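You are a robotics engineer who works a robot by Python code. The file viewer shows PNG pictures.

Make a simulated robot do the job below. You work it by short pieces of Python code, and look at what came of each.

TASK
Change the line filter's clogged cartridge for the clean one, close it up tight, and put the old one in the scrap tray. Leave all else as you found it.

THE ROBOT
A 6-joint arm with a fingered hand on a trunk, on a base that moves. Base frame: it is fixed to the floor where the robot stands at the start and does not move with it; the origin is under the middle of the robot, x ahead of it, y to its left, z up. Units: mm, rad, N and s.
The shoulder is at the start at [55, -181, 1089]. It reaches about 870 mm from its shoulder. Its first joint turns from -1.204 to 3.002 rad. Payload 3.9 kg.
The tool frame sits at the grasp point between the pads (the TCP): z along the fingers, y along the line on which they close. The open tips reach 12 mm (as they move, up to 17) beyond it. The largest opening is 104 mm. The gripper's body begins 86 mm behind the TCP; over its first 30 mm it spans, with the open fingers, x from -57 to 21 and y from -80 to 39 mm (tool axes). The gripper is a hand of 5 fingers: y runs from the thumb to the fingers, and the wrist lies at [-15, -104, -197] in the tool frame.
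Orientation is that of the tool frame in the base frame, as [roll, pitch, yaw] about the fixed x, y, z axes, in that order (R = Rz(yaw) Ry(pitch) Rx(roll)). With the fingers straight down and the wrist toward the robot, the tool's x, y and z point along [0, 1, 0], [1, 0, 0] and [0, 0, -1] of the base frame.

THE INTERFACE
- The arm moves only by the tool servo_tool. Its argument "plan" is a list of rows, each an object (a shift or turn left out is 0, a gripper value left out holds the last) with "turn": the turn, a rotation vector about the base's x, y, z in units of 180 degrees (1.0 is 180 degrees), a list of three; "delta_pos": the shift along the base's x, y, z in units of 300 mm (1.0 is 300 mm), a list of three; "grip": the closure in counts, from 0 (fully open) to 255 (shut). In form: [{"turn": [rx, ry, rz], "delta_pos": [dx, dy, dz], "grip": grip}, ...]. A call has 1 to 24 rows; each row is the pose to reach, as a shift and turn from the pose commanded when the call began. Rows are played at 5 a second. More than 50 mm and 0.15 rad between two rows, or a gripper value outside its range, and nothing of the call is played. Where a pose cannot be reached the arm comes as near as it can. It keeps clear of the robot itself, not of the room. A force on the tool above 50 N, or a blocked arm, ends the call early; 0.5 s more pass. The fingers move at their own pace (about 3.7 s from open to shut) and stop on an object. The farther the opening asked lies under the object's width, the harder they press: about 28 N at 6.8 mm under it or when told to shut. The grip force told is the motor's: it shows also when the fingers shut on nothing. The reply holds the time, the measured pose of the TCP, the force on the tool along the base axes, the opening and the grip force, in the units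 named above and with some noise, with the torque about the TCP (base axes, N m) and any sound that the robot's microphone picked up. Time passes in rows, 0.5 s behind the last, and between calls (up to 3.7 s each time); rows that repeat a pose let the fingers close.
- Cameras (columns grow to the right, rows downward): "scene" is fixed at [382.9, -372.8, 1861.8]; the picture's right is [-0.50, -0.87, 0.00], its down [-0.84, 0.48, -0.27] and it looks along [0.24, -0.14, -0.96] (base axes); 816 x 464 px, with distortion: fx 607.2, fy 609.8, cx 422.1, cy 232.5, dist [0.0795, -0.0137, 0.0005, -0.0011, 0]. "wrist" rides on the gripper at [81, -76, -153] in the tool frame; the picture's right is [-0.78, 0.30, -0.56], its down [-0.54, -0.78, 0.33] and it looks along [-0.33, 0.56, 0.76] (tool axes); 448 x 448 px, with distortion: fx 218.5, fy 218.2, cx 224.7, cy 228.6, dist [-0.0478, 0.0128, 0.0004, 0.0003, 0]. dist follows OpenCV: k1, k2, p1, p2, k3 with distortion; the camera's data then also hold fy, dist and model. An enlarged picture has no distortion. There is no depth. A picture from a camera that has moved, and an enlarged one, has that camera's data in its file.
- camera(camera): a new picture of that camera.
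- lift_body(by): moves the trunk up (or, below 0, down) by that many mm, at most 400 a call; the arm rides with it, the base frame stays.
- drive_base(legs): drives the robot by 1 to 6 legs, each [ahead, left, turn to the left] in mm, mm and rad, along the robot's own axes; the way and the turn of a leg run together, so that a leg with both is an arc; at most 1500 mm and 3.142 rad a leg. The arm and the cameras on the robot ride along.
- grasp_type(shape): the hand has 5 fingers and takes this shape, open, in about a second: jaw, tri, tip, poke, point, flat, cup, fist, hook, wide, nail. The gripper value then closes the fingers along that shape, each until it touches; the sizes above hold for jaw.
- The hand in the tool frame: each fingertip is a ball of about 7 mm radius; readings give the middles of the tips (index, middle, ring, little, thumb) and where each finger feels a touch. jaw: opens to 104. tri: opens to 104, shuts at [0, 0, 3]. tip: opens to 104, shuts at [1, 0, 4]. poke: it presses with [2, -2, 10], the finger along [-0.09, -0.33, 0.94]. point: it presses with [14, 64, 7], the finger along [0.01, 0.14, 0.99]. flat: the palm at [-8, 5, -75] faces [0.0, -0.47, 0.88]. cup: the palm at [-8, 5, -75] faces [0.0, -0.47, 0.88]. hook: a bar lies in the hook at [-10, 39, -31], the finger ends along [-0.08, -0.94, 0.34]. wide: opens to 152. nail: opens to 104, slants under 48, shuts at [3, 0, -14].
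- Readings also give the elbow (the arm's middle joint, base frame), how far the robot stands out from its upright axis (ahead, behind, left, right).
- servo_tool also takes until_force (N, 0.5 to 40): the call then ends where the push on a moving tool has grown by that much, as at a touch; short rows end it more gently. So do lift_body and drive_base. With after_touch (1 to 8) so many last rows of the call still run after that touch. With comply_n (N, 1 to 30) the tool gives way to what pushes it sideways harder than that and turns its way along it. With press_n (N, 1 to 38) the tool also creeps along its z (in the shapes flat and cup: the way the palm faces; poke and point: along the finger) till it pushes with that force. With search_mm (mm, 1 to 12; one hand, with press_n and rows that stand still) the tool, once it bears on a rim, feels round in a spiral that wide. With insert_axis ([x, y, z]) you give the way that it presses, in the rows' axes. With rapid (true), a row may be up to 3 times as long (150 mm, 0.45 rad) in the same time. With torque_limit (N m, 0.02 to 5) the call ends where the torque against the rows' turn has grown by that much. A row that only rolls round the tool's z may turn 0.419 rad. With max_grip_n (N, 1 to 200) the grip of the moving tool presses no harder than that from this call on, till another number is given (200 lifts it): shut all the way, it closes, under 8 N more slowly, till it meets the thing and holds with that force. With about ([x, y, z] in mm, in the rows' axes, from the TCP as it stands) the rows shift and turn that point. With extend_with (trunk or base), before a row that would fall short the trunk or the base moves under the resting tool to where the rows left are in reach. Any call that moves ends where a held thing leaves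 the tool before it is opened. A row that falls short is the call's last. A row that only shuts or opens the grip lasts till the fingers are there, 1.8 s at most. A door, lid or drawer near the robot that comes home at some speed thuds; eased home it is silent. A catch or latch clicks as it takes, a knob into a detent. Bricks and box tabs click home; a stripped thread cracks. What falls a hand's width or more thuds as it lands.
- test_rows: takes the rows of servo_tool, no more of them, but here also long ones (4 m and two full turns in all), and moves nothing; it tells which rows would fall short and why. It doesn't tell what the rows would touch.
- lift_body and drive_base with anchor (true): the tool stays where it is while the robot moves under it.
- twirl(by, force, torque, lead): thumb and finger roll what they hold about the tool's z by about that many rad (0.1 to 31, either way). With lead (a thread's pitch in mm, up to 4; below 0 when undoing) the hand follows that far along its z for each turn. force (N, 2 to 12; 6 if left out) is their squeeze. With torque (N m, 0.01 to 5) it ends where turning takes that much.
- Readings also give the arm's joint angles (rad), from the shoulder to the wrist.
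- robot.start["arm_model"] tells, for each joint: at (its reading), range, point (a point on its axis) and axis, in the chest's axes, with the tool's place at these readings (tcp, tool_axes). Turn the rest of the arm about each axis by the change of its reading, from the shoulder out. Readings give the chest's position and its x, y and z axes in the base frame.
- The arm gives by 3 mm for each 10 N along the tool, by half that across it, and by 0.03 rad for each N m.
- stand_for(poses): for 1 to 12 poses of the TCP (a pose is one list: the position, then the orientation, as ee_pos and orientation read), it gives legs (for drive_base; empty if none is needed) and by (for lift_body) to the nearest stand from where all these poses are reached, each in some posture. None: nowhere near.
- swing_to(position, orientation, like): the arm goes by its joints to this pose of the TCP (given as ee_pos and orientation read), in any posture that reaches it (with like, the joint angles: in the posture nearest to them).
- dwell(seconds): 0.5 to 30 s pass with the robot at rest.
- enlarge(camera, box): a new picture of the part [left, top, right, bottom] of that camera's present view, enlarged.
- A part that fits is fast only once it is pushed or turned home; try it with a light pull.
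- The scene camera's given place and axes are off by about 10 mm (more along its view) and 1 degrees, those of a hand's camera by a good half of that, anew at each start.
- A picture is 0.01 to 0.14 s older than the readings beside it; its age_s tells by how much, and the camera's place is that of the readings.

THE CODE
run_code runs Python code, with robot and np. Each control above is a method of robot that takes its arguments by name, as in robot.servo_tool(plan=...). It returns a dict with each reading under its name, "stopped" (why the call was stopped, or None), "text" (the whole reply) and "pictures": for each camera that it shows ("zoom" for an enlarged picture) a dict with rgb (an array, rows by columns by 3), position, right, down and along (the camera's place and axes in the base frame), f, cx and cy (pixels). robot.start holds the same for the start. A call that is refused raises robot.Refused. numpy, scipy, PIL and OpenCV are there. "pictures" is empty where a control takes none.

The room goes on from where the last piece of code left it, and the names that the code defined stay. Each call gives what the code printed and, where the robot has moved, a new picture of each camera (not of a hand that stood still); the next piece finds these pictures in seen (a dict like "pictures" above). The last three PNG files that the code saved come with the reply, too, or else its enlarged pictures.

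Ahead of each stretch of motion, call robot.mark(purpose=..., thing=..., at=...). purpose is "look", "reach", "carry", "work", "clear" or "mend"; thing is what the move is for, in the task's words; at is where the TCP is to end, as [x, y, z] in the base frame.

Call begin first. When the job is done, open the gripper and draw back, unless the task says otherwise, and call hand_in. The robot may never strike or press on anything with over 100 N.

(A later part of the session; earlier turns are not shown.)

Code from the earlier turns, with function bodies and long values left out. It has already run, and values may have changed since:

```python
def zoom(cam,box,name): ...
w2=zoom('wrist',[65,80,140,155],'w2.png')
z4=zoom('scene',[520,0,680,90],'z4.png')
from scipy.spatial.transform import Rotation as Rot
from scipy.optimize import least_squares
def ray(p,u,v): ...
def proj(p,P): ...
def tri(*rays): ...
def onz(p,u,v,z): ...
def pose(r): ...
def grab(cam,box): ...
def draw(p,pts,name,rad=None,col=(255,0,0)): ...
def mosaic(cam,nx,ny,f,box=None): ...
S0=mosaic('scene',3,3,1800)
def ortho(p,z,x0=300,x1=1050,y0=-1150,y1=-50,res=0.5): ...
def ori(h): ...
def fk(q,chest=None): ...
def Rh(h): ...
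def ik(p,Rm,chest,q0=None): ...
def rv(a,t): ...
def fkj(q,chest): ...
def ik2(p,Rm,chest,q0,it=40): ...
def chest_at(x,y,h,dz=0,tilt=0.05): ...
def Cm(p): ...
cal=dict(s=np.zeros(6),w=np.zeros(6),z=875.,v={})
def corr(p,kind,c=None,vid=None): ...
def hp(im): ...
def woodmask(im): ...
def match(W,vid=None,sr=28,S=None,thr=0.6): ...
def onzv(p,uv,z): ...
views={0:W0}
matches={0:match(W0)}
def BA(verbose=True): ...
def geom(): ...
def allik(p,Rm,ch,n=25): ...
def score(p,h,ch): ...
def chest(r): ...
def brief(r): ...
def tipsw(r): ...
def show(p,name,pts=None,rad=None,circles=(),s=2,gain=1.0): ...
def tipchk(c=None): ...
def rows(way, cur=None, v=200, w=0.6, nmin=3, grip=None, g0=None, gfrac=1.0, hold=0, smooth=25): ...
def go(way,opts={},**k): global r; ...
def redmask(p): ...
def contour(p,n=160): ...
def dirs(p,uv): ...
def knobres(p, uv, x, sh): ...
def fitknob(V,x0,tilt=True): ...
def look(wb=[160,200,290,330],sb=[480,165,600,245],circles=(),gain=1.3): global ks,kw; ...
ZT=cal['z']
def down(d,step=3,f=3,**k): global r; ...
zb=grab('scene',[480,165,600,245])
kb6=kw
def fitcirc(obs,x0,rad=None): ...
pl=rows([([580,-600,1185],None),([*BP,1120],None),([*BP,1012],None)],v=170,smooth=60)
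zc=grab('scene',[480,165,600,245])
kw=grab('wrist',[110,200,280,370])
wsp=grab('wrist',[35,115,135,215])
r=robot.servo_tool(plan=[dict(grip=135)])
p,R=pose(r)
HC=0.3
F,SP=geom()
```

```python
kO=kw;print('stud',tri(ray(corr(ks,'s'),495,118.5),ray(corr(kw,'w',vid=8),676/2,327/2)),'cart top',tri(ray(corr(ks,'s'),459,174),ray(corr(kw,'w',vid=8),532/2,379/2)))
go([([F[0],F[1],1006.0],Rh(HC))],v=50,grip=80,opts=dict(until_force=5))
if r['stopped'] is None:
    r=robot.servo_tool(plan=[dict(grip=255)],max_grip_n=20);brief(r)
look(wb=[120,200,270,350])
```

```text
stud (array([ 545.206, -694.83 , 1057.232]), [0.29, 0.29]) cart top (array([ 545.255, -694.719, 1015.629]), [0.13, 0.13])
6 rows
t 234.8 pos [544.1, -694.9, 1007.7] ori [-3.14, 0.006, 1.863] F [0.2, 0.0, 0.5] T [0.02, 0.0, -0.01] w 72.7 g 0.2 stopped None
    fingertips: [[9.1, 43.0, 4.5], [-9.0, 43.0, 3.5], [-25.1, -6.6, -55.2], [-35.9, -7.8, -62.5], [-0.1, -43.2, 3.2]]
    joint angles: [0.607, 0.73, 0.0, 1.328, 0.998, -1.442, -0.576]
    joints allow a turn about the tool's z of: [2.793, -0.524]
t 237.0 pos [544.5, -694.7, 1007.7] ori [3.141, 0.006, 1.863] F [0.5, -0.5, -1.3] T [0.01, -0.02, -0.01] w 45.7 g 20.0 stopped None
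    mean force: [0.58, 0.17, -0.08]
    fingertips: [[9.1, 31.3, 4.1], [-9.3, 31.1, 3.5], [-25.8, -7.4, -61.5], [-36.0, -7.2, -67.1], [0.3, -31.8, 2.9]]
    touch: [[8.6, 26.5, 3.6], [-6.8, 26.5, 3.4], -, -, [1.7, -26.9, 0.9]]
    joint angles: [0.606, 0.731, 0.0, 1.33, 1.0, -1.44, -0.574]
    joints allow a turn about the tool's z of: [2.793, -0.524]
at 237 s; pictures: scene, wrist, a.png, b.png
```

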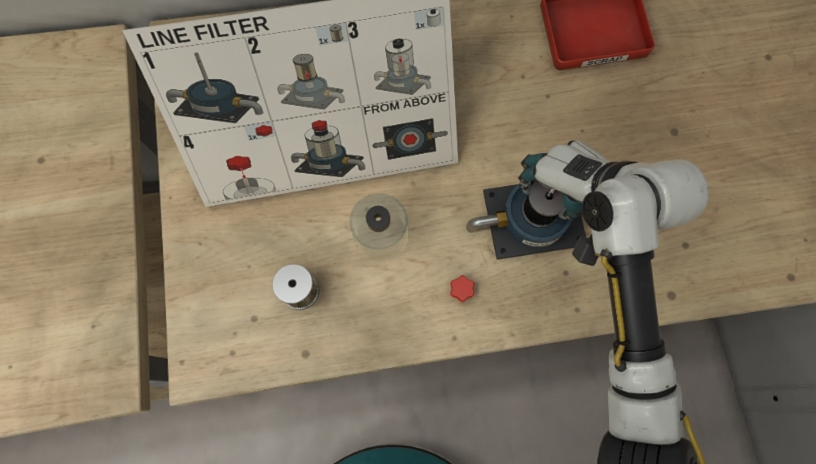

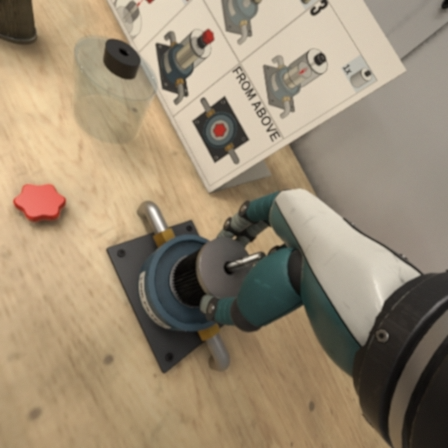

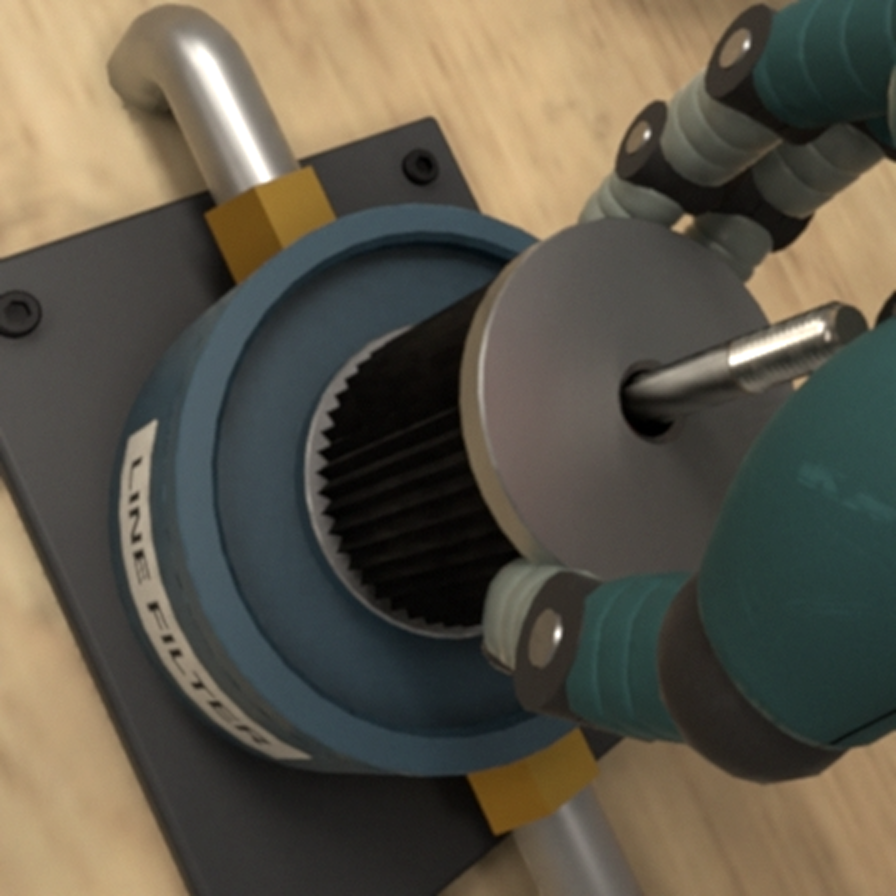

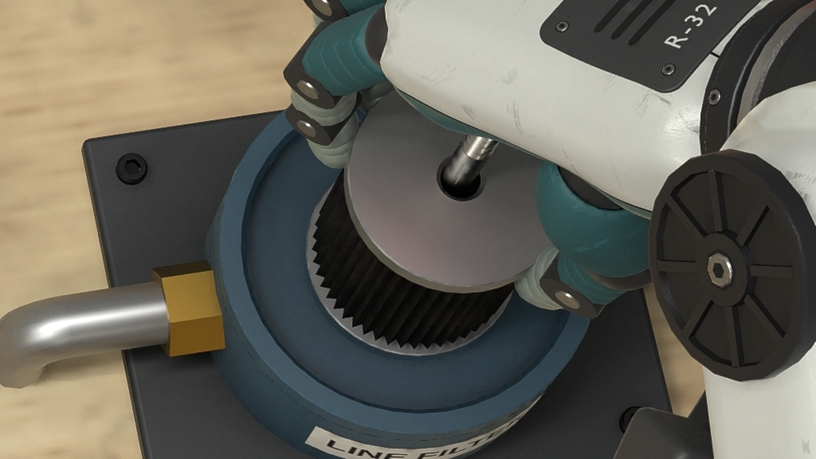

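```python
rO=r;kO2=kw
tc=[onz(corr(z4,'s'),*uv,ZT+35) for uv in [(215,310),(672,248),(130,0)]];print(tc)
ex=(tc[1]-tc[0])/np.linalg.norm(tc[1]-tc[0]);ey=np.array([-ex[1],ex[0],0]);TP=tc[0]+ex*68+ey*56;print(TP)
robot.mark(purpose='carry',thing='clogged cartridge (to the scrap tray)',at=[TP[0],TP[1],967])
zs=[2,6,12,20,30,44,60,78,96,112,126,134]
r=robot.servo_tool(plan=[dict(delta_pos=[z/134*1.2/300,0,z/300]) for z in zs]);brief(r)
look(wb=[110,200,280,370],sb=[470,140,620,250])
s0=corr(robot.start['pictures']['scene'],'s');e1,e2=onz(s0,171,404,ZT),onz(s0,815,303,ZT);print('edge',e1,e2,'wall',onz(s0,717,320,0),onz(s0,782,462,0))
en=np.array([-(e2-e1)[1],(e2-e1)[0]]);en/=np.linalg.norm(en);ed0=en@e1[:2];print(en,ed0)
b0=np.array(r['robot x, y, heading']);c0=chest(r)
def chest_b(x,y,h):
    Z=Rot.from_euler('z',h-b0[2]).as_matrix();return Z@(c0[0]-[b0[0],b0[1],0])+[x,y,0],Z@c0[1]
for ed in (325,350):
  for y in (-450,-520,-600,-680):
    x=(ed0-ed-y*en[1])/en[0]
    print(ed,round(x),y,[(h,max((round(min(score([TP[0],TP[1],z],hh,chest_b(x,y,h)) for z in (962,1030))),hh) for hh in (-.7,-.45,-.2))) for h in (0.1,.25,.4,.55,.7)])
```

```text
[array([ 750.116, -870.569,  936.125]), array([  694.72 , -1017.055,   936.125]), array([ 864.422, -910.397,  936.125])]
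[ 778.443 -953.981  936.125]
t 239.8 pos [545.2, -696.5, 1142.7] ori [-3.14, 0.006, 1.863] F [0.4, -0.7, -0.7] T [0.05, -0.03, 0.05] w 45.0 g 19.8 stopped None
    fingertips: [[9.1, 30.3, 3.7], [-9.3, 31.1, 3.5], [-25.1, -5.4, -64.7], [-36.7, -6.0, -69.4], [-0.6, -31.8, 3.3]]
    touch: [[8.8, 25.9, 4.6], [-6.6, 26.9, 3.9], -, -, [0.6, -27.6, 1.1]]
    joint angles: [0.866, 0.757, 0.0, 1.377, 0.988, -1.719, -0.473]
    joints allow a turn about the tool's z of: [2.269, -0.698]
edge [569.183 -68.153 901.125] [ 216.292 -997.525  901.125] wall [  151.846 -1294.192     0.   ] [ -249.345 -1205.493     0.   ]
[ 0.935 -0.355] 556.307255602741
325 77 -450 [(0.1, (-24, -0.45)), (0.25, (0, -0.45)), (0.4, (37, -0.7)), (0.55, (22, -0.7)), (0.7, (-144, -0.2))]
325 50 -520 [(0.1, (-19, -0.45)), (0.25, (21, -0.45)), (0.4, (46, -0.45)), (0.55, (40, -0.7)), (0.7, (-39, -0.2))]
325 20 -600 [(0.1, (-25, -0.2)), (0.25, (0, -0.45)), (0.4, (47, -0.45)), (0.55, (52, -0.45)), (0.7, (28, -0.7))]
325 -11 -680 [(0.1, (-37, -0.2)), (0.25, (-16, -0.2)), (0.4, (31, -0.2)), (0.55, (52, -0.2)), (0.7, (50, -0.7))]
350 50 -450 [(0.1, (-47, -0.45)), (0.25, (-29, -0.45)), (0.4, (-7, -0.45)), (0.55, (16, -0.7)), (0.7, (-6, -0.2))]
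350 23 -520 [(0.1, (-43, -0.45)), (0.25, (-24, -0.45)), (0.4, (0, -0.45)), (0.55, (33, -0.45)), (0.7, (12, -0.7))]
350 -7 -600 [(0.1, (-48, -0.2)), (0.25, (-28, -0.2)), (0.4, (-4, -0.45)), (0.55, (36, -0.45)), (0.7, (37, -0.7))]
350 -38 -680 [(0.1, (-61, -0.2)), (0.25, (-40, -0.2)), (0.4, (-20, -0.2)), (0.55, (18, -0.2)), (0.7, (40, -0.45))]
at 240 s; pictures: scene, wrist, a.png, b.png
```

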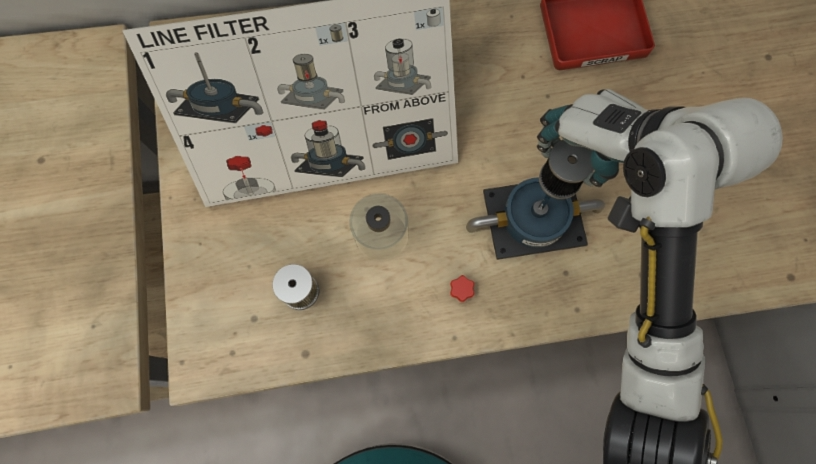

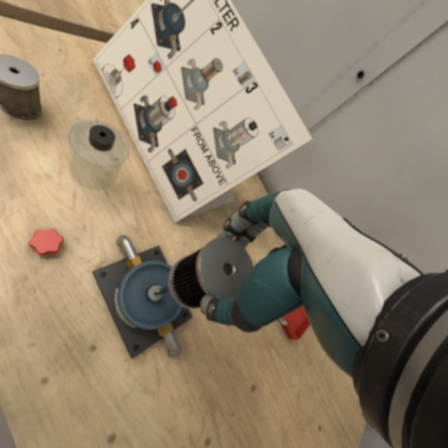

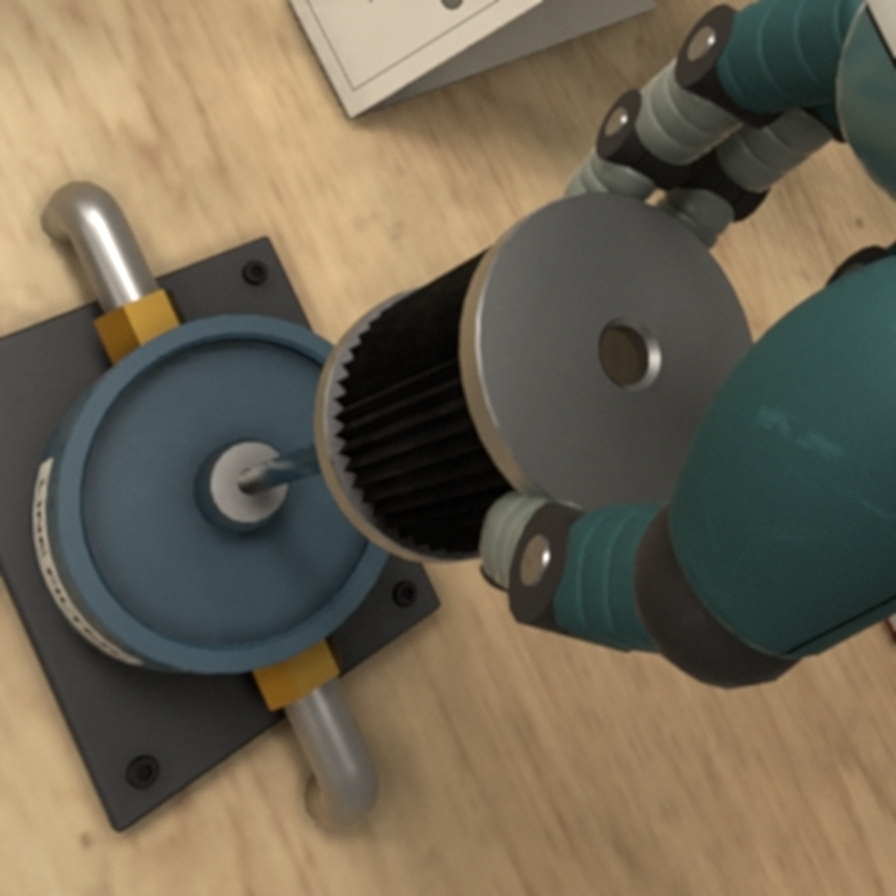

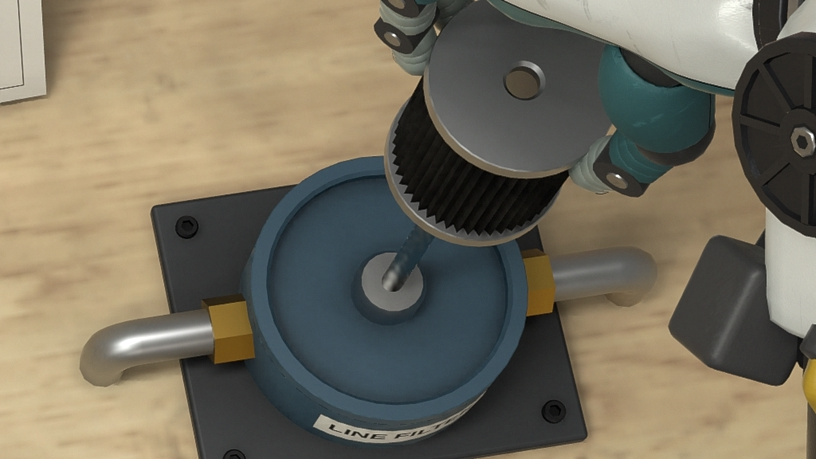

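```python
kO3=kw;kO3s=ks;rO3=r
w0=corr(robot.start['pictures']['wrist'],'w',vid=0);ft=onz(w0,52,229,0);print('leg foot',ft,en@ft[:2]-ed0)
cf=onz(s0,458,162,ZT);o,d=ray(w0,302,113);et=np.array([en[1],-en[0],0]);ct=o+d*((cf-o)@et)/(d@et);print('card top right',ct)
TP=tc[0]+ex*58+ey*50;print(TP)
p,R=pose(r)
for b in [(45,-510,0.30),(40,-520,0.35),(30,-540,0.38)]:
    Z=Rot.from_euler('z',b[2]-b0[2]).as_matrix();ph=Z@(p-[b0[0],b0[1],0])+[b[0],b[1],0];h1_=HC+b[2]-b0[2];ch=chest_b(*b);q=np.array(r['joint angles']);o=[]
    for t in np.linspace(0,1,6):
        s=ik2(ph+(np.array([TP[0],TP[1],1040])-ph)*t,Rh(h1_+(-0.45-h1_)*t),ch,q);q=s[0];o.append((round(s[1]),round(s[3])))
    s=ik2(np.array([TP[0],TP[1],962]),Rh(-.45),ch,q);print(b,round(ed0-en@b[:2]),ph,o,round(s[1]),round(s[3]),s[0])
```

```text
leg foot [ 605.57  -158.613    0.   ] 66.12871069303276
card top right [ 692.732 -636.335 1211.972]
[ 776.368 -942.505  936.125]
(45, -510, 0.3) 333 [ 704.039 -805.129 1142.7  ] [(0, 60), (0, 61), (0, 62), (0, 62), (0, 59), (0, 46)] 0 31 [ 0.942  0.586  0.     0.559  0.146 -0.958  0.317]
(40, -520, 0.35) 334 [ 712.966 -781.822 1142.7  ] [(0, 60), (0, 60), (0, 61), (0, 61), (0, 59), (0, 49)] 0 38 [ 0.858  0.637  0.     0.659  0.187 -1.002  0.365]
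(30, -540, 0.38) 337 [ 710.517 -781.518 1142.7  ] [(0, 60), (0, 60), (0, 61), (0, 62), (0, 60), (0, 50)] 0 40 [ 0.845  0.639  0.     0.677  0.171 -1.014  0.405]
at 240 s; pictures: none, as the robot has not moved
```

```python
def drive_to(x,y,h):
    global r
    b=np.array(r['robot x, y, heading']);th=h-b[2];a=-(b[2]+th/2);D=np.array([x,y])-b[:2]
    L=np.array([[np.cos(a),-np.sin(a)],[np.sin(a),np.cos(a)]])@D/np.sinc(th/2/np.pi)
    r=robot.drive_base(legs=[[float(L[0]),float(L[1]),float(th)]]);brief(r);print(r['robot x, y, heading'])
drive_to(38,-525,0.36)
pl=rows([([TP[0],TP[1],1050],Rh(-.45)),([TP[0],TP[1],982],None)],v=170,w=0.7,smooth=35);print(robot.test_rows(plan=pl)['text'])
```

```text
t 243.4 pos [711.5, -801.8, 1141.2] ori [-3.139, 0.007, 2.372] F [-0.5, 0.3, -0.1] T [0.02, -0.03, 0.02] w 45.0 g 20.1 stopped None
    fingertips: [[9.1, 30.3, 3.7], [-9.3, 31.1, 3.5], [-25.1, -5.4, -64.7], [-36.7, -6.0, -69.4], [-0.6, -31.8, 3.3]]
    touch: [[8.2, 26.1, 4.1], [-7.5, 26.7, 3.5], -, -, [1.1, -27.5, 0.7]]
    joint angles: [0.864, 0.756, 0.0, 1.382, 0.986, -1.719, -0.469]
[36.9, -544.2, 0.352]
every row is in reach
fingertips at the last pose, as now bent (base frame): [[808.0, -948.0, 978.0], [801.0, -965.0, 978.0], [762.0, -963.0, 1047.0], [756.0, -974.0, 1052.0], [749.0, -929.0, 979.0]]
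at 243 s; pictures: scene, wrist
```

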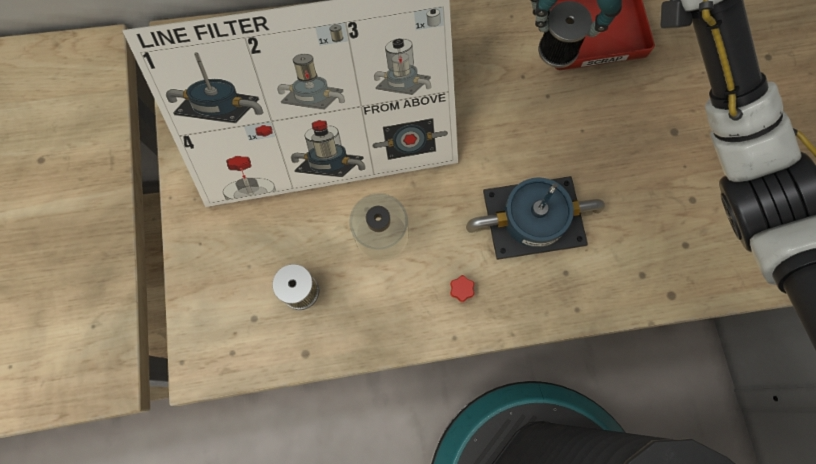

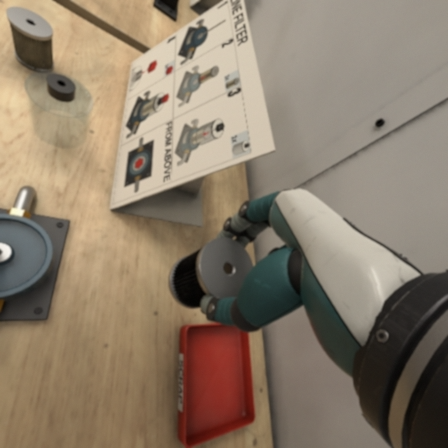

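```python
w=corr(seen['wrist'],'w');cs=np.array([onz(w,*uv,ZT+35) for uv in [(188,326),(247,327),(252,422),(189,443)]]);print(cs,(cs-TP)@ex,(cs-TP)@ey)
assert np.abs((cs-TP)@ex).min()>42 and np.abs((cs-TP)@ey).min()>40
r=robot.servo_tool(plan=pl);brief(r)
down(24,f=2.5)
```

```text
[[  754.402  -871.203   936.125]
 [  871.591  -924.708   936.125]
 [  812.914 -1067.508   936.125]
 [  701.555 -1021.242   936.125]] [-58.923 -50.328 103.995 100.11 ] [-45.766  82.772  78.399 -42.126]
t 246.5 pos [777.6, -944.3, 981.5] ori [3.14, 0.0, 1.124] F [-1.0, -0.8, -1.2] T [0.01, -0.01, -0.01] w 44.6 g 20.1 stopped None
    fingertips: [[9.1, 30.3, 3.7], [-9.3, 31.1, 3.5], [-25.1, -5.4, -64.7], [-36.7, -6.0, -69.4], [1.0, -32.0, 2.7]]
    touch: [[7.5, 25.6, 3.8], [-6.9, 26.4, 3.4], -, -, [1.2, -26.8, 1.1]]
    joint angles: [0.805, 0.625, 0.0, 0.831, 0.166, -1.119, 0.429]
    joints allow a turn about the tool's z of: [0.524, -0.698]
t 248.6 pos [778.9, -942.4, 967.8] ori [3.14, 0.0, 1.124] F [-0.7, -0.1, 0.2] T [-0.04, -0.03, -0.02] w 44.3 g 19.9 stopped stopped in row 8: the force on the tool changed by as much as was asked; the commanded pose now lies on the row's line, as far along as the tool got
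    fingertips: [[9.1, 30.3, 3.7], [-9.3, 31.1, 3.5], [-25.1, -5.4, -64.7], [-36.7, -6.0, -69.4], [1.0, -32.0, 2.7]]
    touch: [[7.6, 27.0, 4.1], [-6.7, 27.1, 4.5], -, -, [0.6, -26.7, 1.7]]
    joint angles: [0.805, 0.613, 0.0, 0.791, 0.155, -1.077, 0.431]
    joints allow a turn about the tool's z of: [0.524, -0.524]
    stopped in row 8: the force on the tool changed by as much as was asked; the commanded pose now lies on the row's line, as far along as the tool got
at 249 s; pictures: scene, wrist
```

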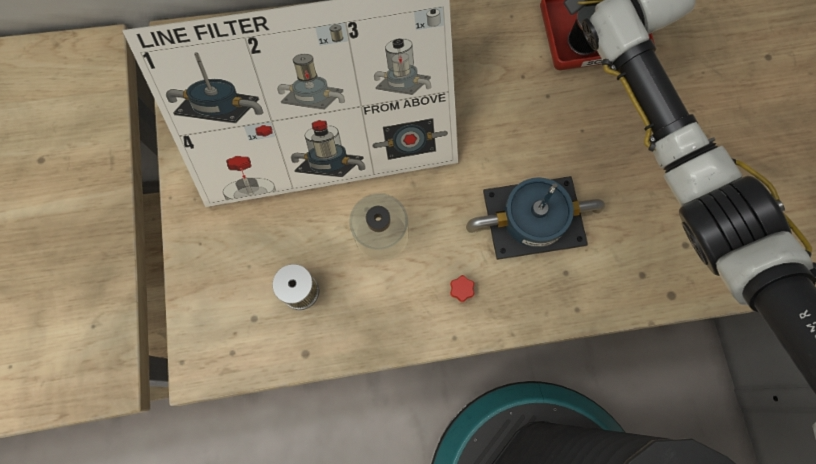

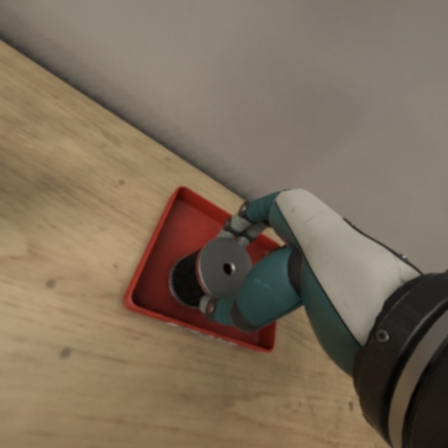

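```python
robot.mark(purpose='clear',thing='clogged cartridge',at=[712,-805,1115])
r=robot.servo_tool(plan=[dict(grip=65)]);brief(r)
p,R=pose(r)
go([([p[0],p[1],1020],None),([712,-805,1115],Rh(0.6))],v=200,w=0.7,smooth=22)
zt=grab('wrist',[150,300,298,448]);show(zt,'a.png',gain=1.3)
robot.mark(purpose='reach',thing='clean cartridge',at=[SP[0],SP[1],963])
drive_to(80,-155,-0.15)
zs_=grab('scene',[250,250,350,325])
print('spare',tri(ray(corr(zs_,'s'),359,204),ray(corr(w2,'w',vid=0),243,151)))
show(corr(wsp,'w',vid=7),'b.png',circles=[(SP,28.9),(SP,6),([SP[0],SP[1],ZT],28.9)],gain=1.2)
HS=0.8
pl=rows([([590,-520,1100],Rh(0.45)),([SP[0],SP[1],1045],Rh(HS)),([SP[0],SP[1],995],None)],v=200,w=.7,smooth=35,grip=65);print(robot.test_rows(plan=pl)['text'])
```

```text
t 249.9 pos [778.8, -943.6, 966.4] ori [3.14, 0.0, 1.124] F [1.0, -0.2, -0.4] T [0.02, 0.0, -0.06] w 80.9 g 0.0 stopped None
    mean force: [-0.05, 0.07, 0.05]
    fingertips: [[9.2, 45.8, 4.4], [-9.2, 45.4, 5.6], [-25.6, -6.6, -57.2], [-37.4, -6.4, -63.3], [0.2, -47.2, 3.1]]
    joint angles: [0.803, 0.614, 0.0, 0.791, 0.157, -1.075, 0.431]
    joints allow a turn about the tool's z of: [0.524, -0.524]
11 rows
t 252.7 pos [710.1, -805.8, 1115.1] ori [-3.141, 0.004, 2.166] F [0.2, 0.1, -0.1] T [0.01, 0.01, 0.0] w 80.9 g 0.0 stopped None
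    fingertips: [[9.2, 45.8, 4.4], [-9.2, 45.4, 5.6], [-24.4, -6.8, -54.7], [-35.9, -8.1, -61.7], [0.2, -47.2, 3.1]]
    joint angles: [0.724, 0.775, 0.0, 1.496, 0.909, -1.611, -0.25]
    joints allow a turn about the tool's z of: [2.269, -0.873]
t 255.6 pos [545.6, -711.9, 1115.7] ori [-3.139, 0.004, 1.664] F [0.1, -0.2, 0.1] T [-0.02, 0.02, 0.0] w 80.9 g 0.0 stopped None
    fingertips: [[9.2, 45.8, 4.4], [-9.2, 45.4, 5.6], [-24.4, -6.8, -54.7], [-35.9, -8.1, -61.7], [0.2, -47.2, 3.1]]
    joint angles: [0.724, 0.773, 0.0, 1.496, 0.909, -1.611, -0.248]
[81.2, -159.6, -0.143]
spare (array([ 624.695, -307.567,  971.314]), [0.09, 0.09])
every row is in reach
fingertips at the last pose, as now bent (base frame): [[650.0, -269.0, 991.0], [663.0, -281.0, 990.0], [637.0, -331.0, 1050.0], [644.0, -339.0, 1057.0], [592.0, -342.0, 991.0]]
at 256 s; pictures: scene, wrist, a.png, b.png
```

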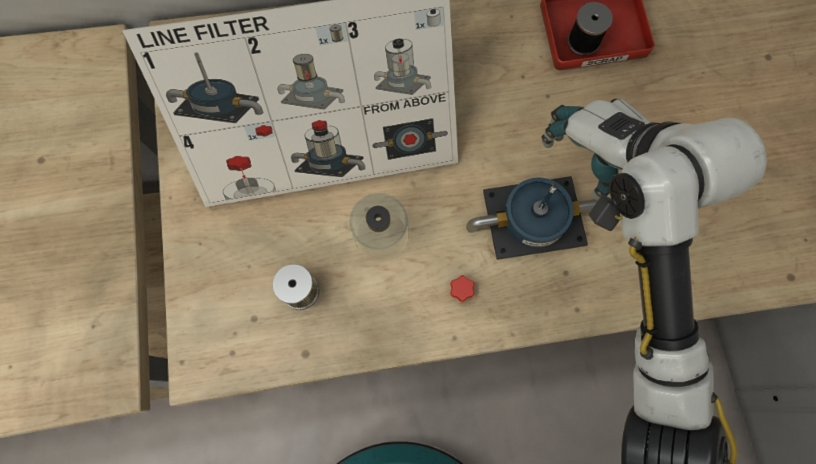

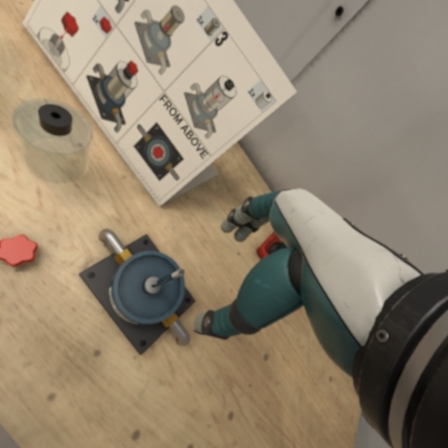

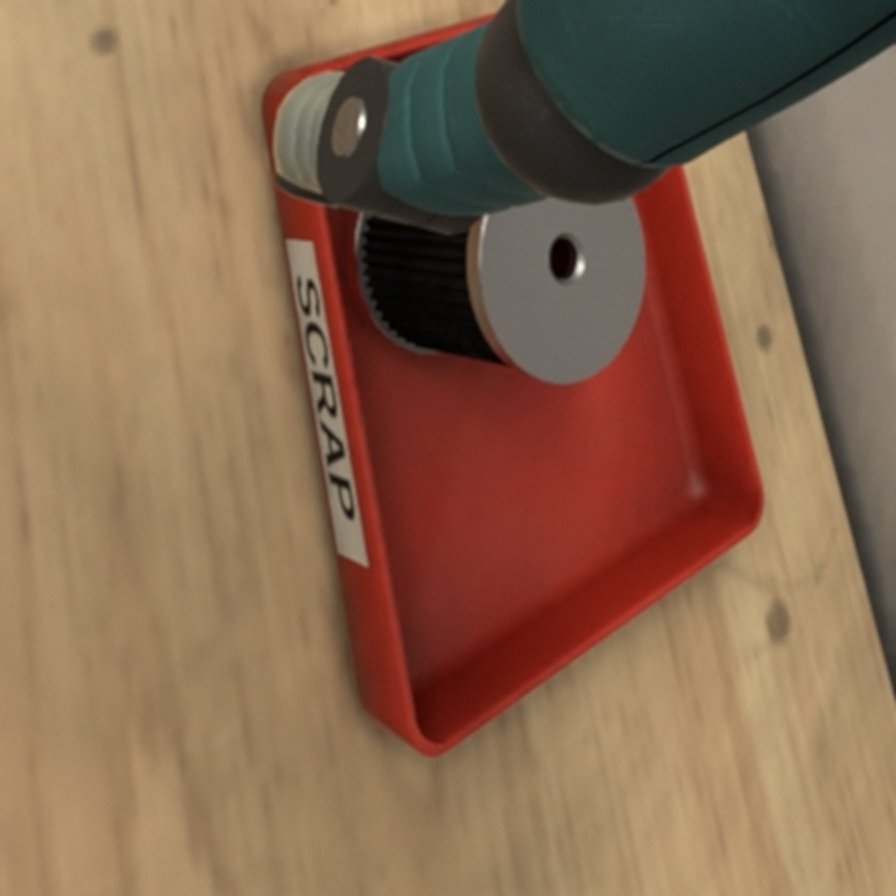

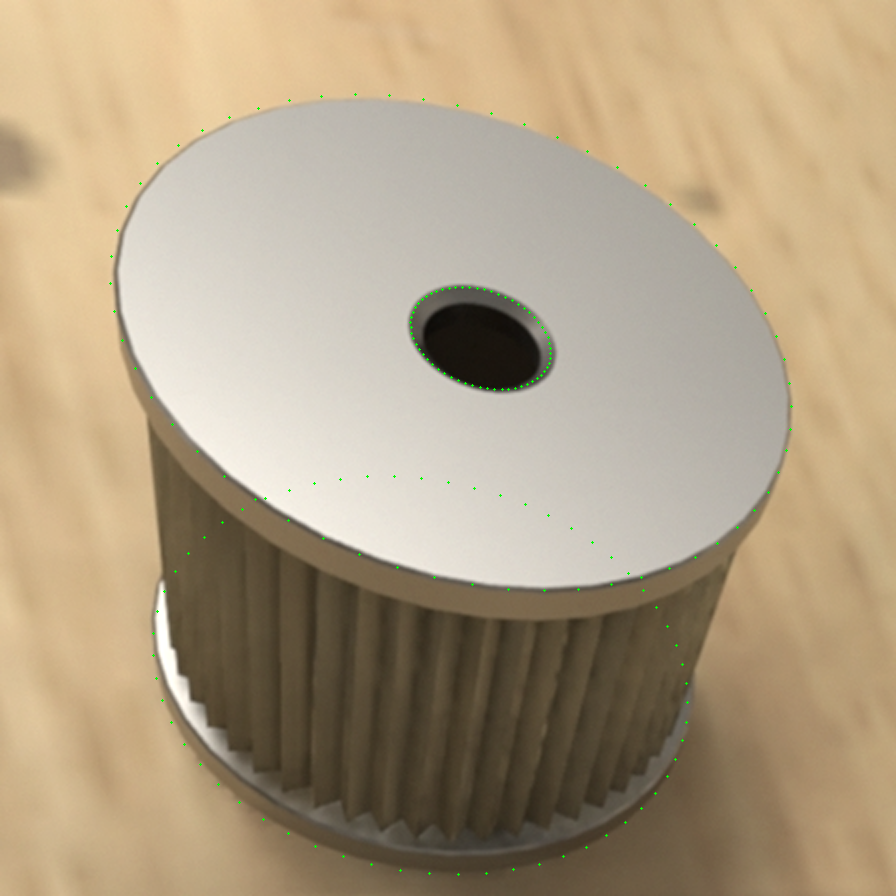

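```python
seatw=grab('wrist',[100,240,200,340]);seats=grab('scene',[480,165,600,245]);show(seatw,'c.png',gain=1.3)
r=robot.servo_tool(plan=pl);brief(r)
look(wb=[130,210,270,350],sb=[240,240,360,320],circles=[(SP,28.9),(SP,6)])
```

```text
t 258.8 pos [624.4, -307.2, 995.7] ori [3.138, 0.001, 2.372] F [-0.7, -0.5, -0.4] T [-0.01, 0.01, -0.02] w 80.9 g 0.0 stopped None
    fingertips: [[9.2, 45.8, 4.4], [-9.2, 45.4, 5.6], [-24.4, -6.8, -54.7], [-35.9, -8.1, -61.7], [0.2, -47.2, 3.1]]
    joint angles: [0.639, -0.216, 0.0, 1.543, 0.304, -1.731, -0.742]
    joints allow a turn about the tool's z of: [0.0, -0.873]
at 259 s; pictures: scene, wrist, c.png, a.png, b.png
```

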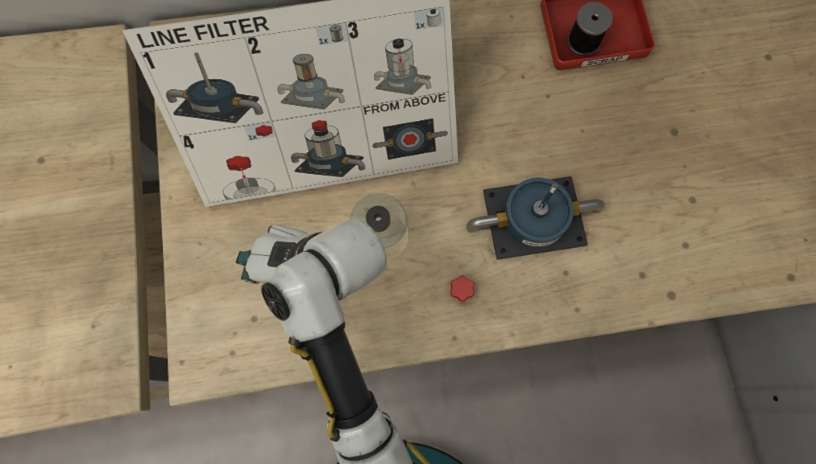

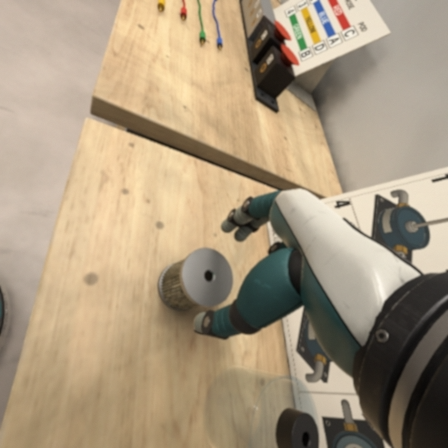

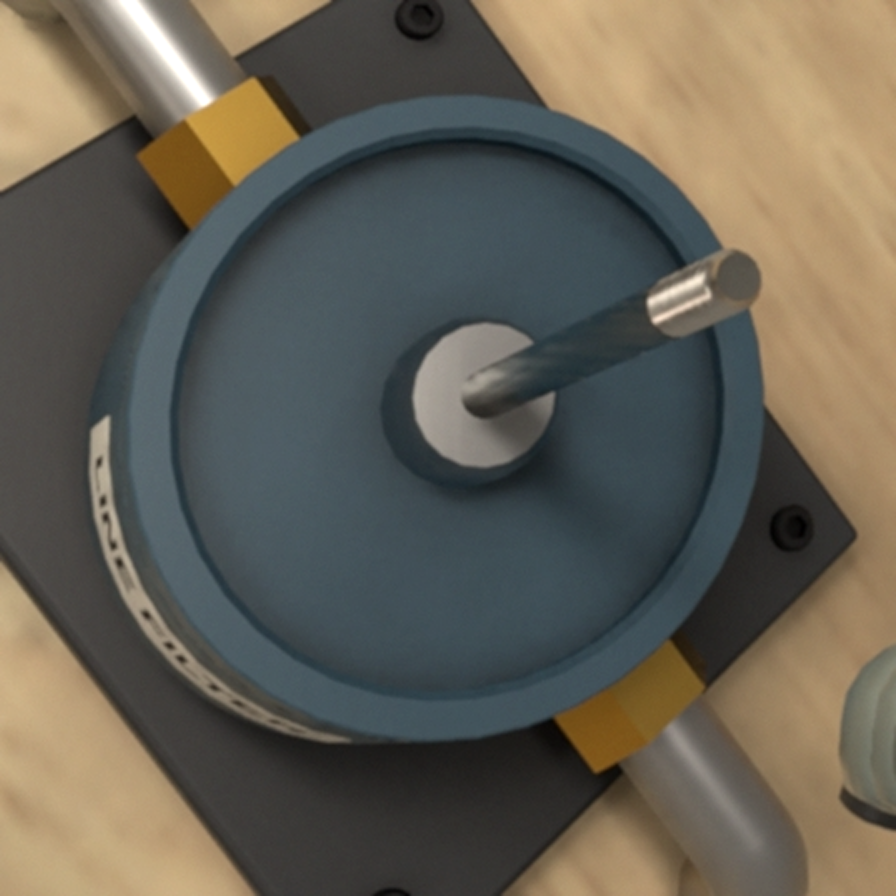

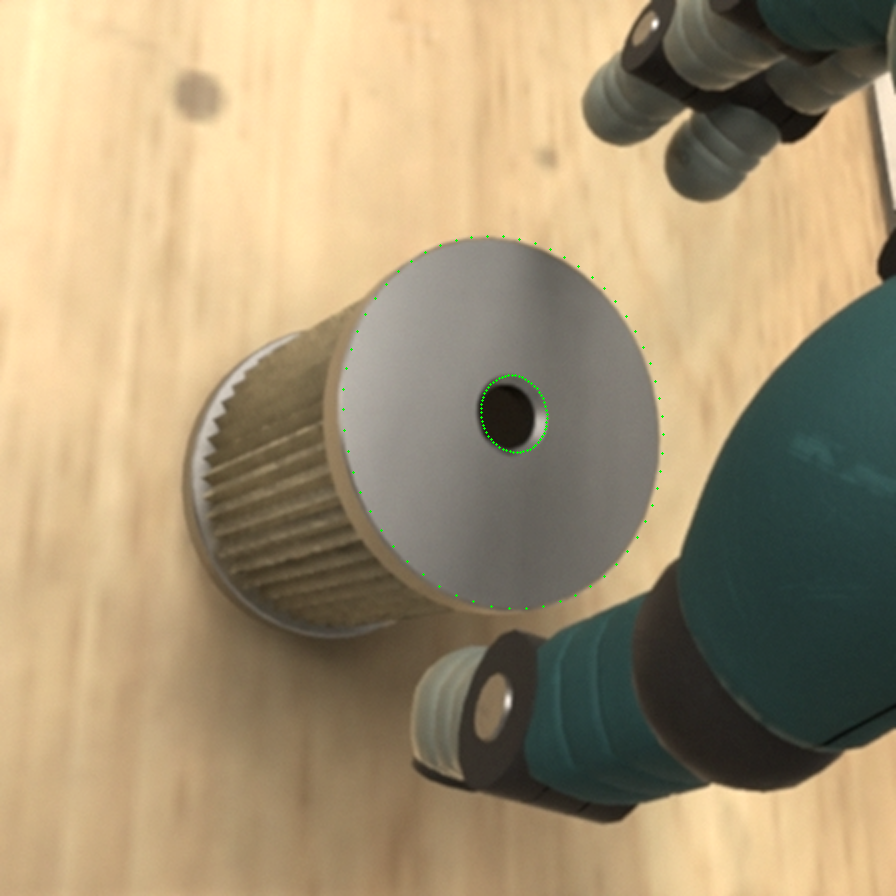

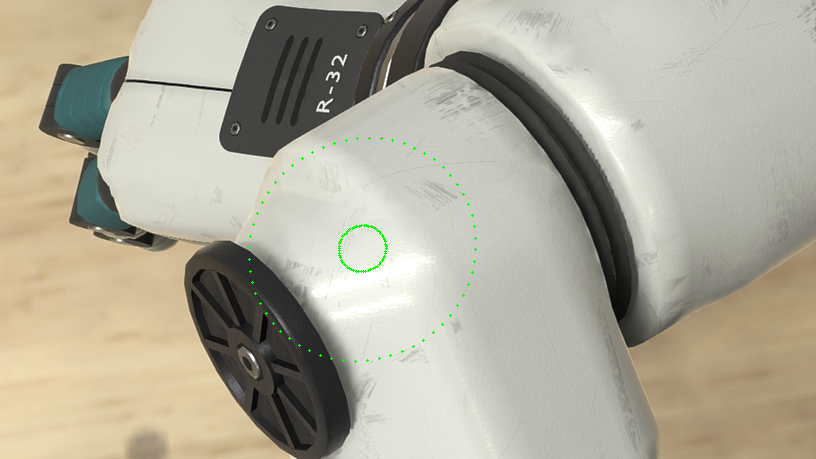

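```python
go([([SP[0],SP[1],963.5],Rh(HS))],v=70,grip=85)
r=robot.servo_tool(plan=[dict(grip=255)],max_grip_n=20);brief(r)
kN=grab('wrist',[110,200,280,370]);rN=r;show(corr(kN,'w'),'a.png',circles=[(SP,28.9),(SP,6),([SP[0],SP[1],ZT],28.9)],gain=1.2)
p,R=pose(r)
pl=rows([([p[0],p[1],1030],None),([575,-400,1110],Rh(0.65)),([555,-580,1148],Rh(0.42)),([F[0],F[1],1148],Rh(HC)),([F[0],F[1],1132],None)],v=170,w=.7,smooth=40);print(robot.test_rows(plan=pl)['text'])
```

```text
5 rows
t 260.3 pos [624.3, -307.5, 963.8] ori [3.136, 0.002, 2.37] F [0.8, -0.6, -0.1] T [0.0, -0.02, -0.01] w 69.3 g 0.0 stopped None
    fingertips: [[7.9, 41.4, 4.5], [-9.2, 41.6, 4.0], [-25.8, -6.5, -56.2], [-37.2, -8.5, -61.9], [0.1, -42.7, 2.9]]
    joint angles: [0.599, -0.206, 0.0, 1.499, 0.309, -1.655, -0.775]
    joints allow a turn about the tool's z of: [0.0, -1.222]
t 262.0 pos [624.3, -307.5, 963.7] ori [3.136, 0.004, 2.37] F [-0.1, 0.5, 0.4] T [-0.05, -0.03, 0.0] w 45.2 g 19.7 stopped None
    mean force: [0.26, 0.1, 0.06]
    fingertips: [[9.1, 31.7, 4.2], [-8.6, 30.6, 4.3], [-24.7, -7.5, -60.3], [-36.1, -7.1, -66.1], [-0.3, -31.3, 3.1]]
    touch: [[8.5, 26.8, 2.9], [-7.1, 27.2, 3.1], -, -, [1.5, -27.7, 1.1]]
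    joint angles: [0.599, -0.206, 0.0, 1.499, 0.307, -1.655, -0.775]
    joints allow a turn about the tool's z of: [0.0, -1.222]
every row is in reach
fingertips at the last pose, as now bent (base frame): [[573.0, -678.0, 1127.0], [578.0, -694.0, 1127.0], [547.0, -722.0, 1191.0], [550.0, -733.0, 1197.0], [516.0, -705.0, 1128.0]]
at 262 s; pictures: scene, wrist, a.png
```

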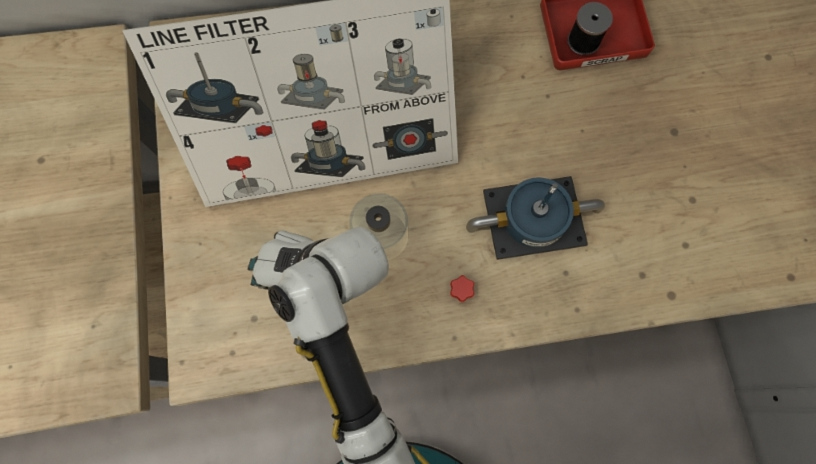

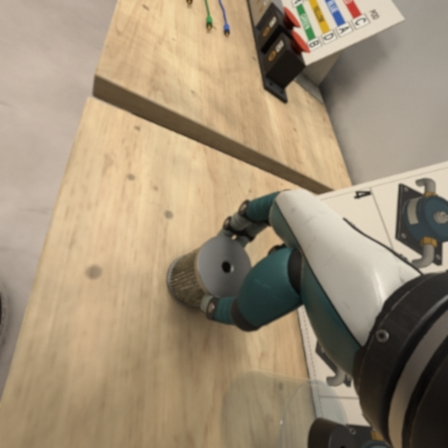

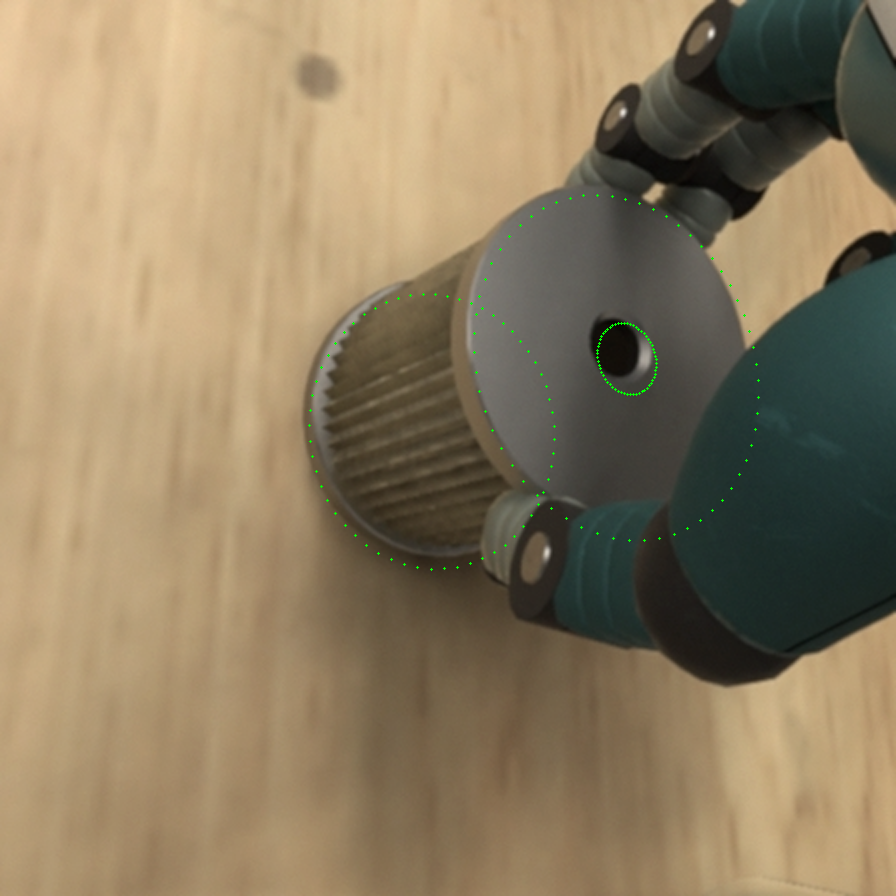

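```python
robot.mark(purpose='carry',thing='clean cartridge (onto the filter stud)',at=[F[0],F[1],1007])
r=robot.servo_tool(plan=pl);brief(r)
look(wb=[140,205,270,335],sb=[500,130,620,210])
```

```text
t 266.0 pos [546.8, -695.1, 1132.8] ori [-3.137, -0.001, 1.873] F [0.4, -0.5, -0.1] T [0.04, -0.01, -0.01] w 44.7 g 20.0 stopped None
    fingertips: [[9.1, 31.7, 4.2], [-8.6, 30.6, 4.3], [-25.3, -3.3, -66.5], [-36.8, -4.9, -71.3], [0.5, -31.1, 2.7]]
    touch: [[9.5, 26.8, 4.0], [-7.3, 26.0, 3.5], -, -, [0.8, -26.0, 1.2]]
    joint angles: [0.805, 0.756, 0.0, 1.454, 1.007, -1.71, -0.417]
    joints allow a turn about the tool's z of: [2.094, -0.873]
at 266 s; pictures: scene, wrist, a.png, b.png
```

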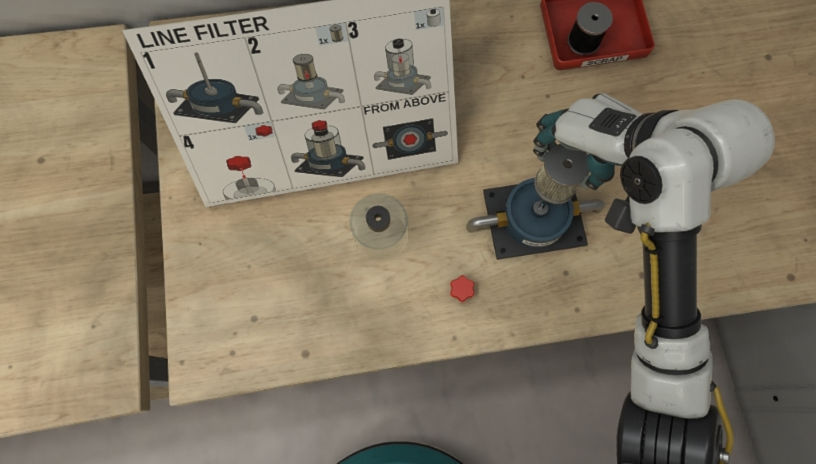

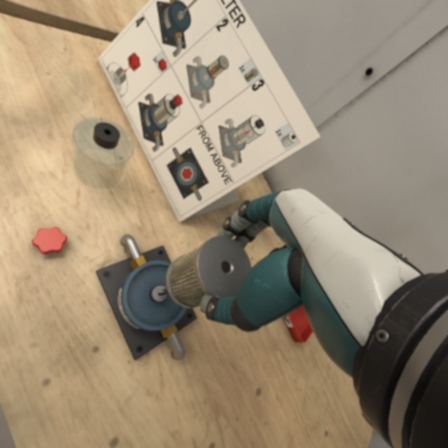

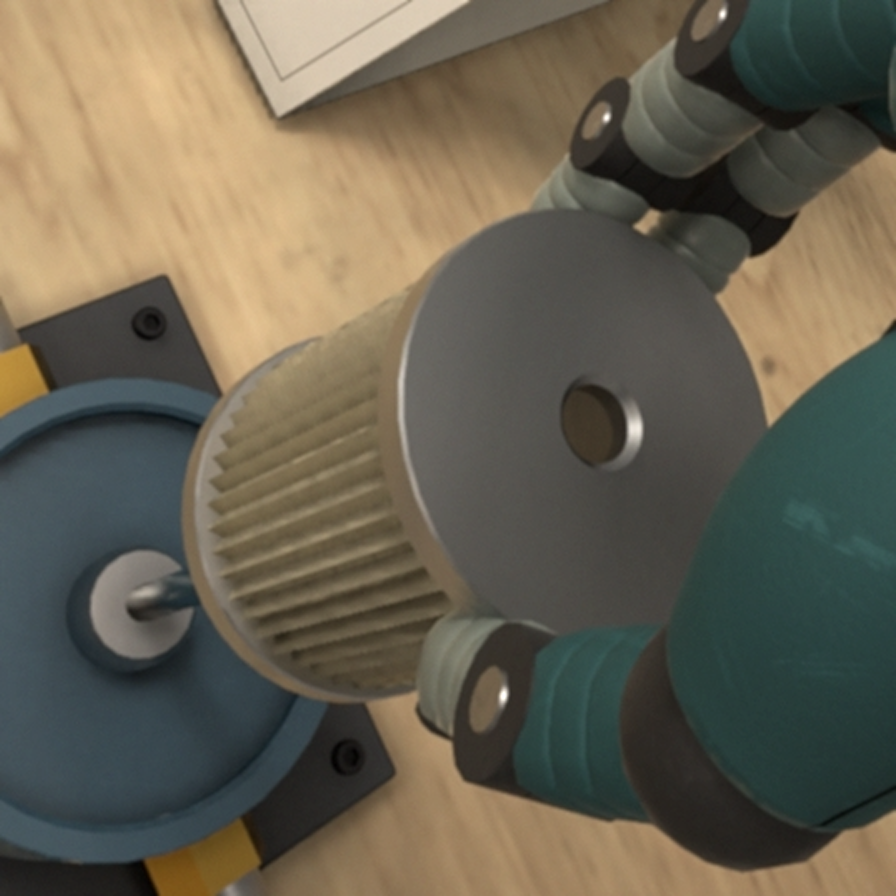

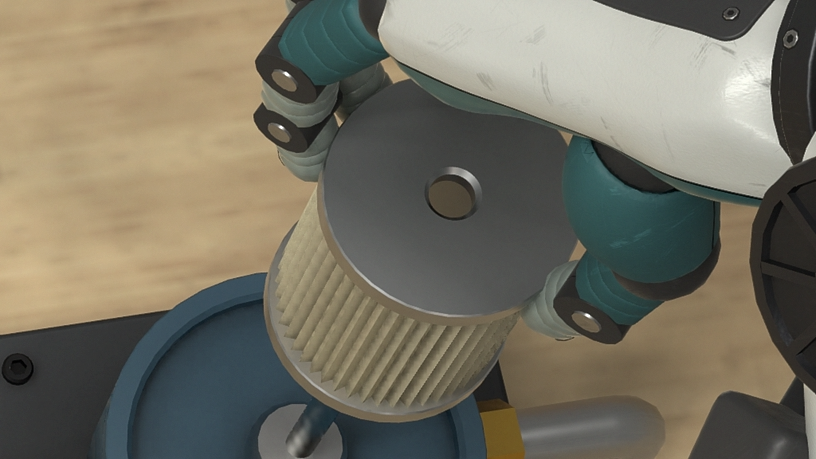

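```python
def relocate():
    W=mosaic('wrist',2,3,700,box=[0,60,290,448]);m=match(W,sr=6);s=corr(S0,'s');A=onzv(s,m[:,:2],cal['z'])
    def f(x):
        c=dict(cal);c['v']={'n':x};e=(A-onzv(corr(W,'w',c,'n'),m[:,2:4],cal['z']))[:,:2].ravel()/.3
        return np.r_[x/np.array([.6,.6,.6,.003,.003,.003]),e/(1+(e/2)**2)**.4]
    cal['v']['n']=least_squares(f,np.zeros(6),x_scale='jac').x;print('reloc',len(m),cal['v']['n'])
relocate()
cw,cs_=corr(kw,'w',vid='n'),corr(ks,'s')
top,e=tri(ray(cw,601/2,423/2),ray(cs_,453,193));print('top',top,e)
for p,uv in [(cw,np.array([(310,339),(260,364),(215,410),(190,470),(184,520),(197,595),(232,650),(290,691),(355,703),(410,693)])/2),(cs_,[(264,305),(272,345),(300,388),(345,415),(395,422),(440,413),(480,386)])]:
    Q=onzv(p,np.array(uv,float),top[2]-69.5)[:,:2];s=least_squares(lambda x:np.linalg.norm(Q-x,axis=1)-28.7,top[:2],loss='soft_l1',f_scale=.2);print('bottom',s.x,s.fun)
ST,e=tri(ray(corr(zb,'s'),989/2,237/2),ray(corr(kb6,'w',vid=6),526/2,411/2),ray(corr(kO,'w',vid=8),338,163.5));print('stud',ST,e,'F',F)
print('spigot',onz(cw,142/2,605/2,954))
show(cw,'a.png',circles=[(top,28.7),(top,6.2),(top-[0,0,70],28.7)],gain=1.2)
```

```text
reloc 247 [-0.138 -0.792  0.901  0.    -0.001 -0.001]
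top [ 546.183 -692.679 1138.649] [0.1, 0.1]
bottom [ 544.805 -692.313] [ 1.253  0.398  0.044 -0.281 -0.254  0.131  0.119  0.04   0.003  0.455]
bottom [ 544.517 -691.65 ] [-0.043  0.013  0.306  0.008 -0.36  -0.086  0.401]
stud [ 545.388 -694.936 1057.05 ] [0.43, 0.2, 0.25] F [ 545.559 -694.861  909.89 ]
spigot [ 546.089 -695.632  954.   ]
at 266 s; pictures: a.png
```

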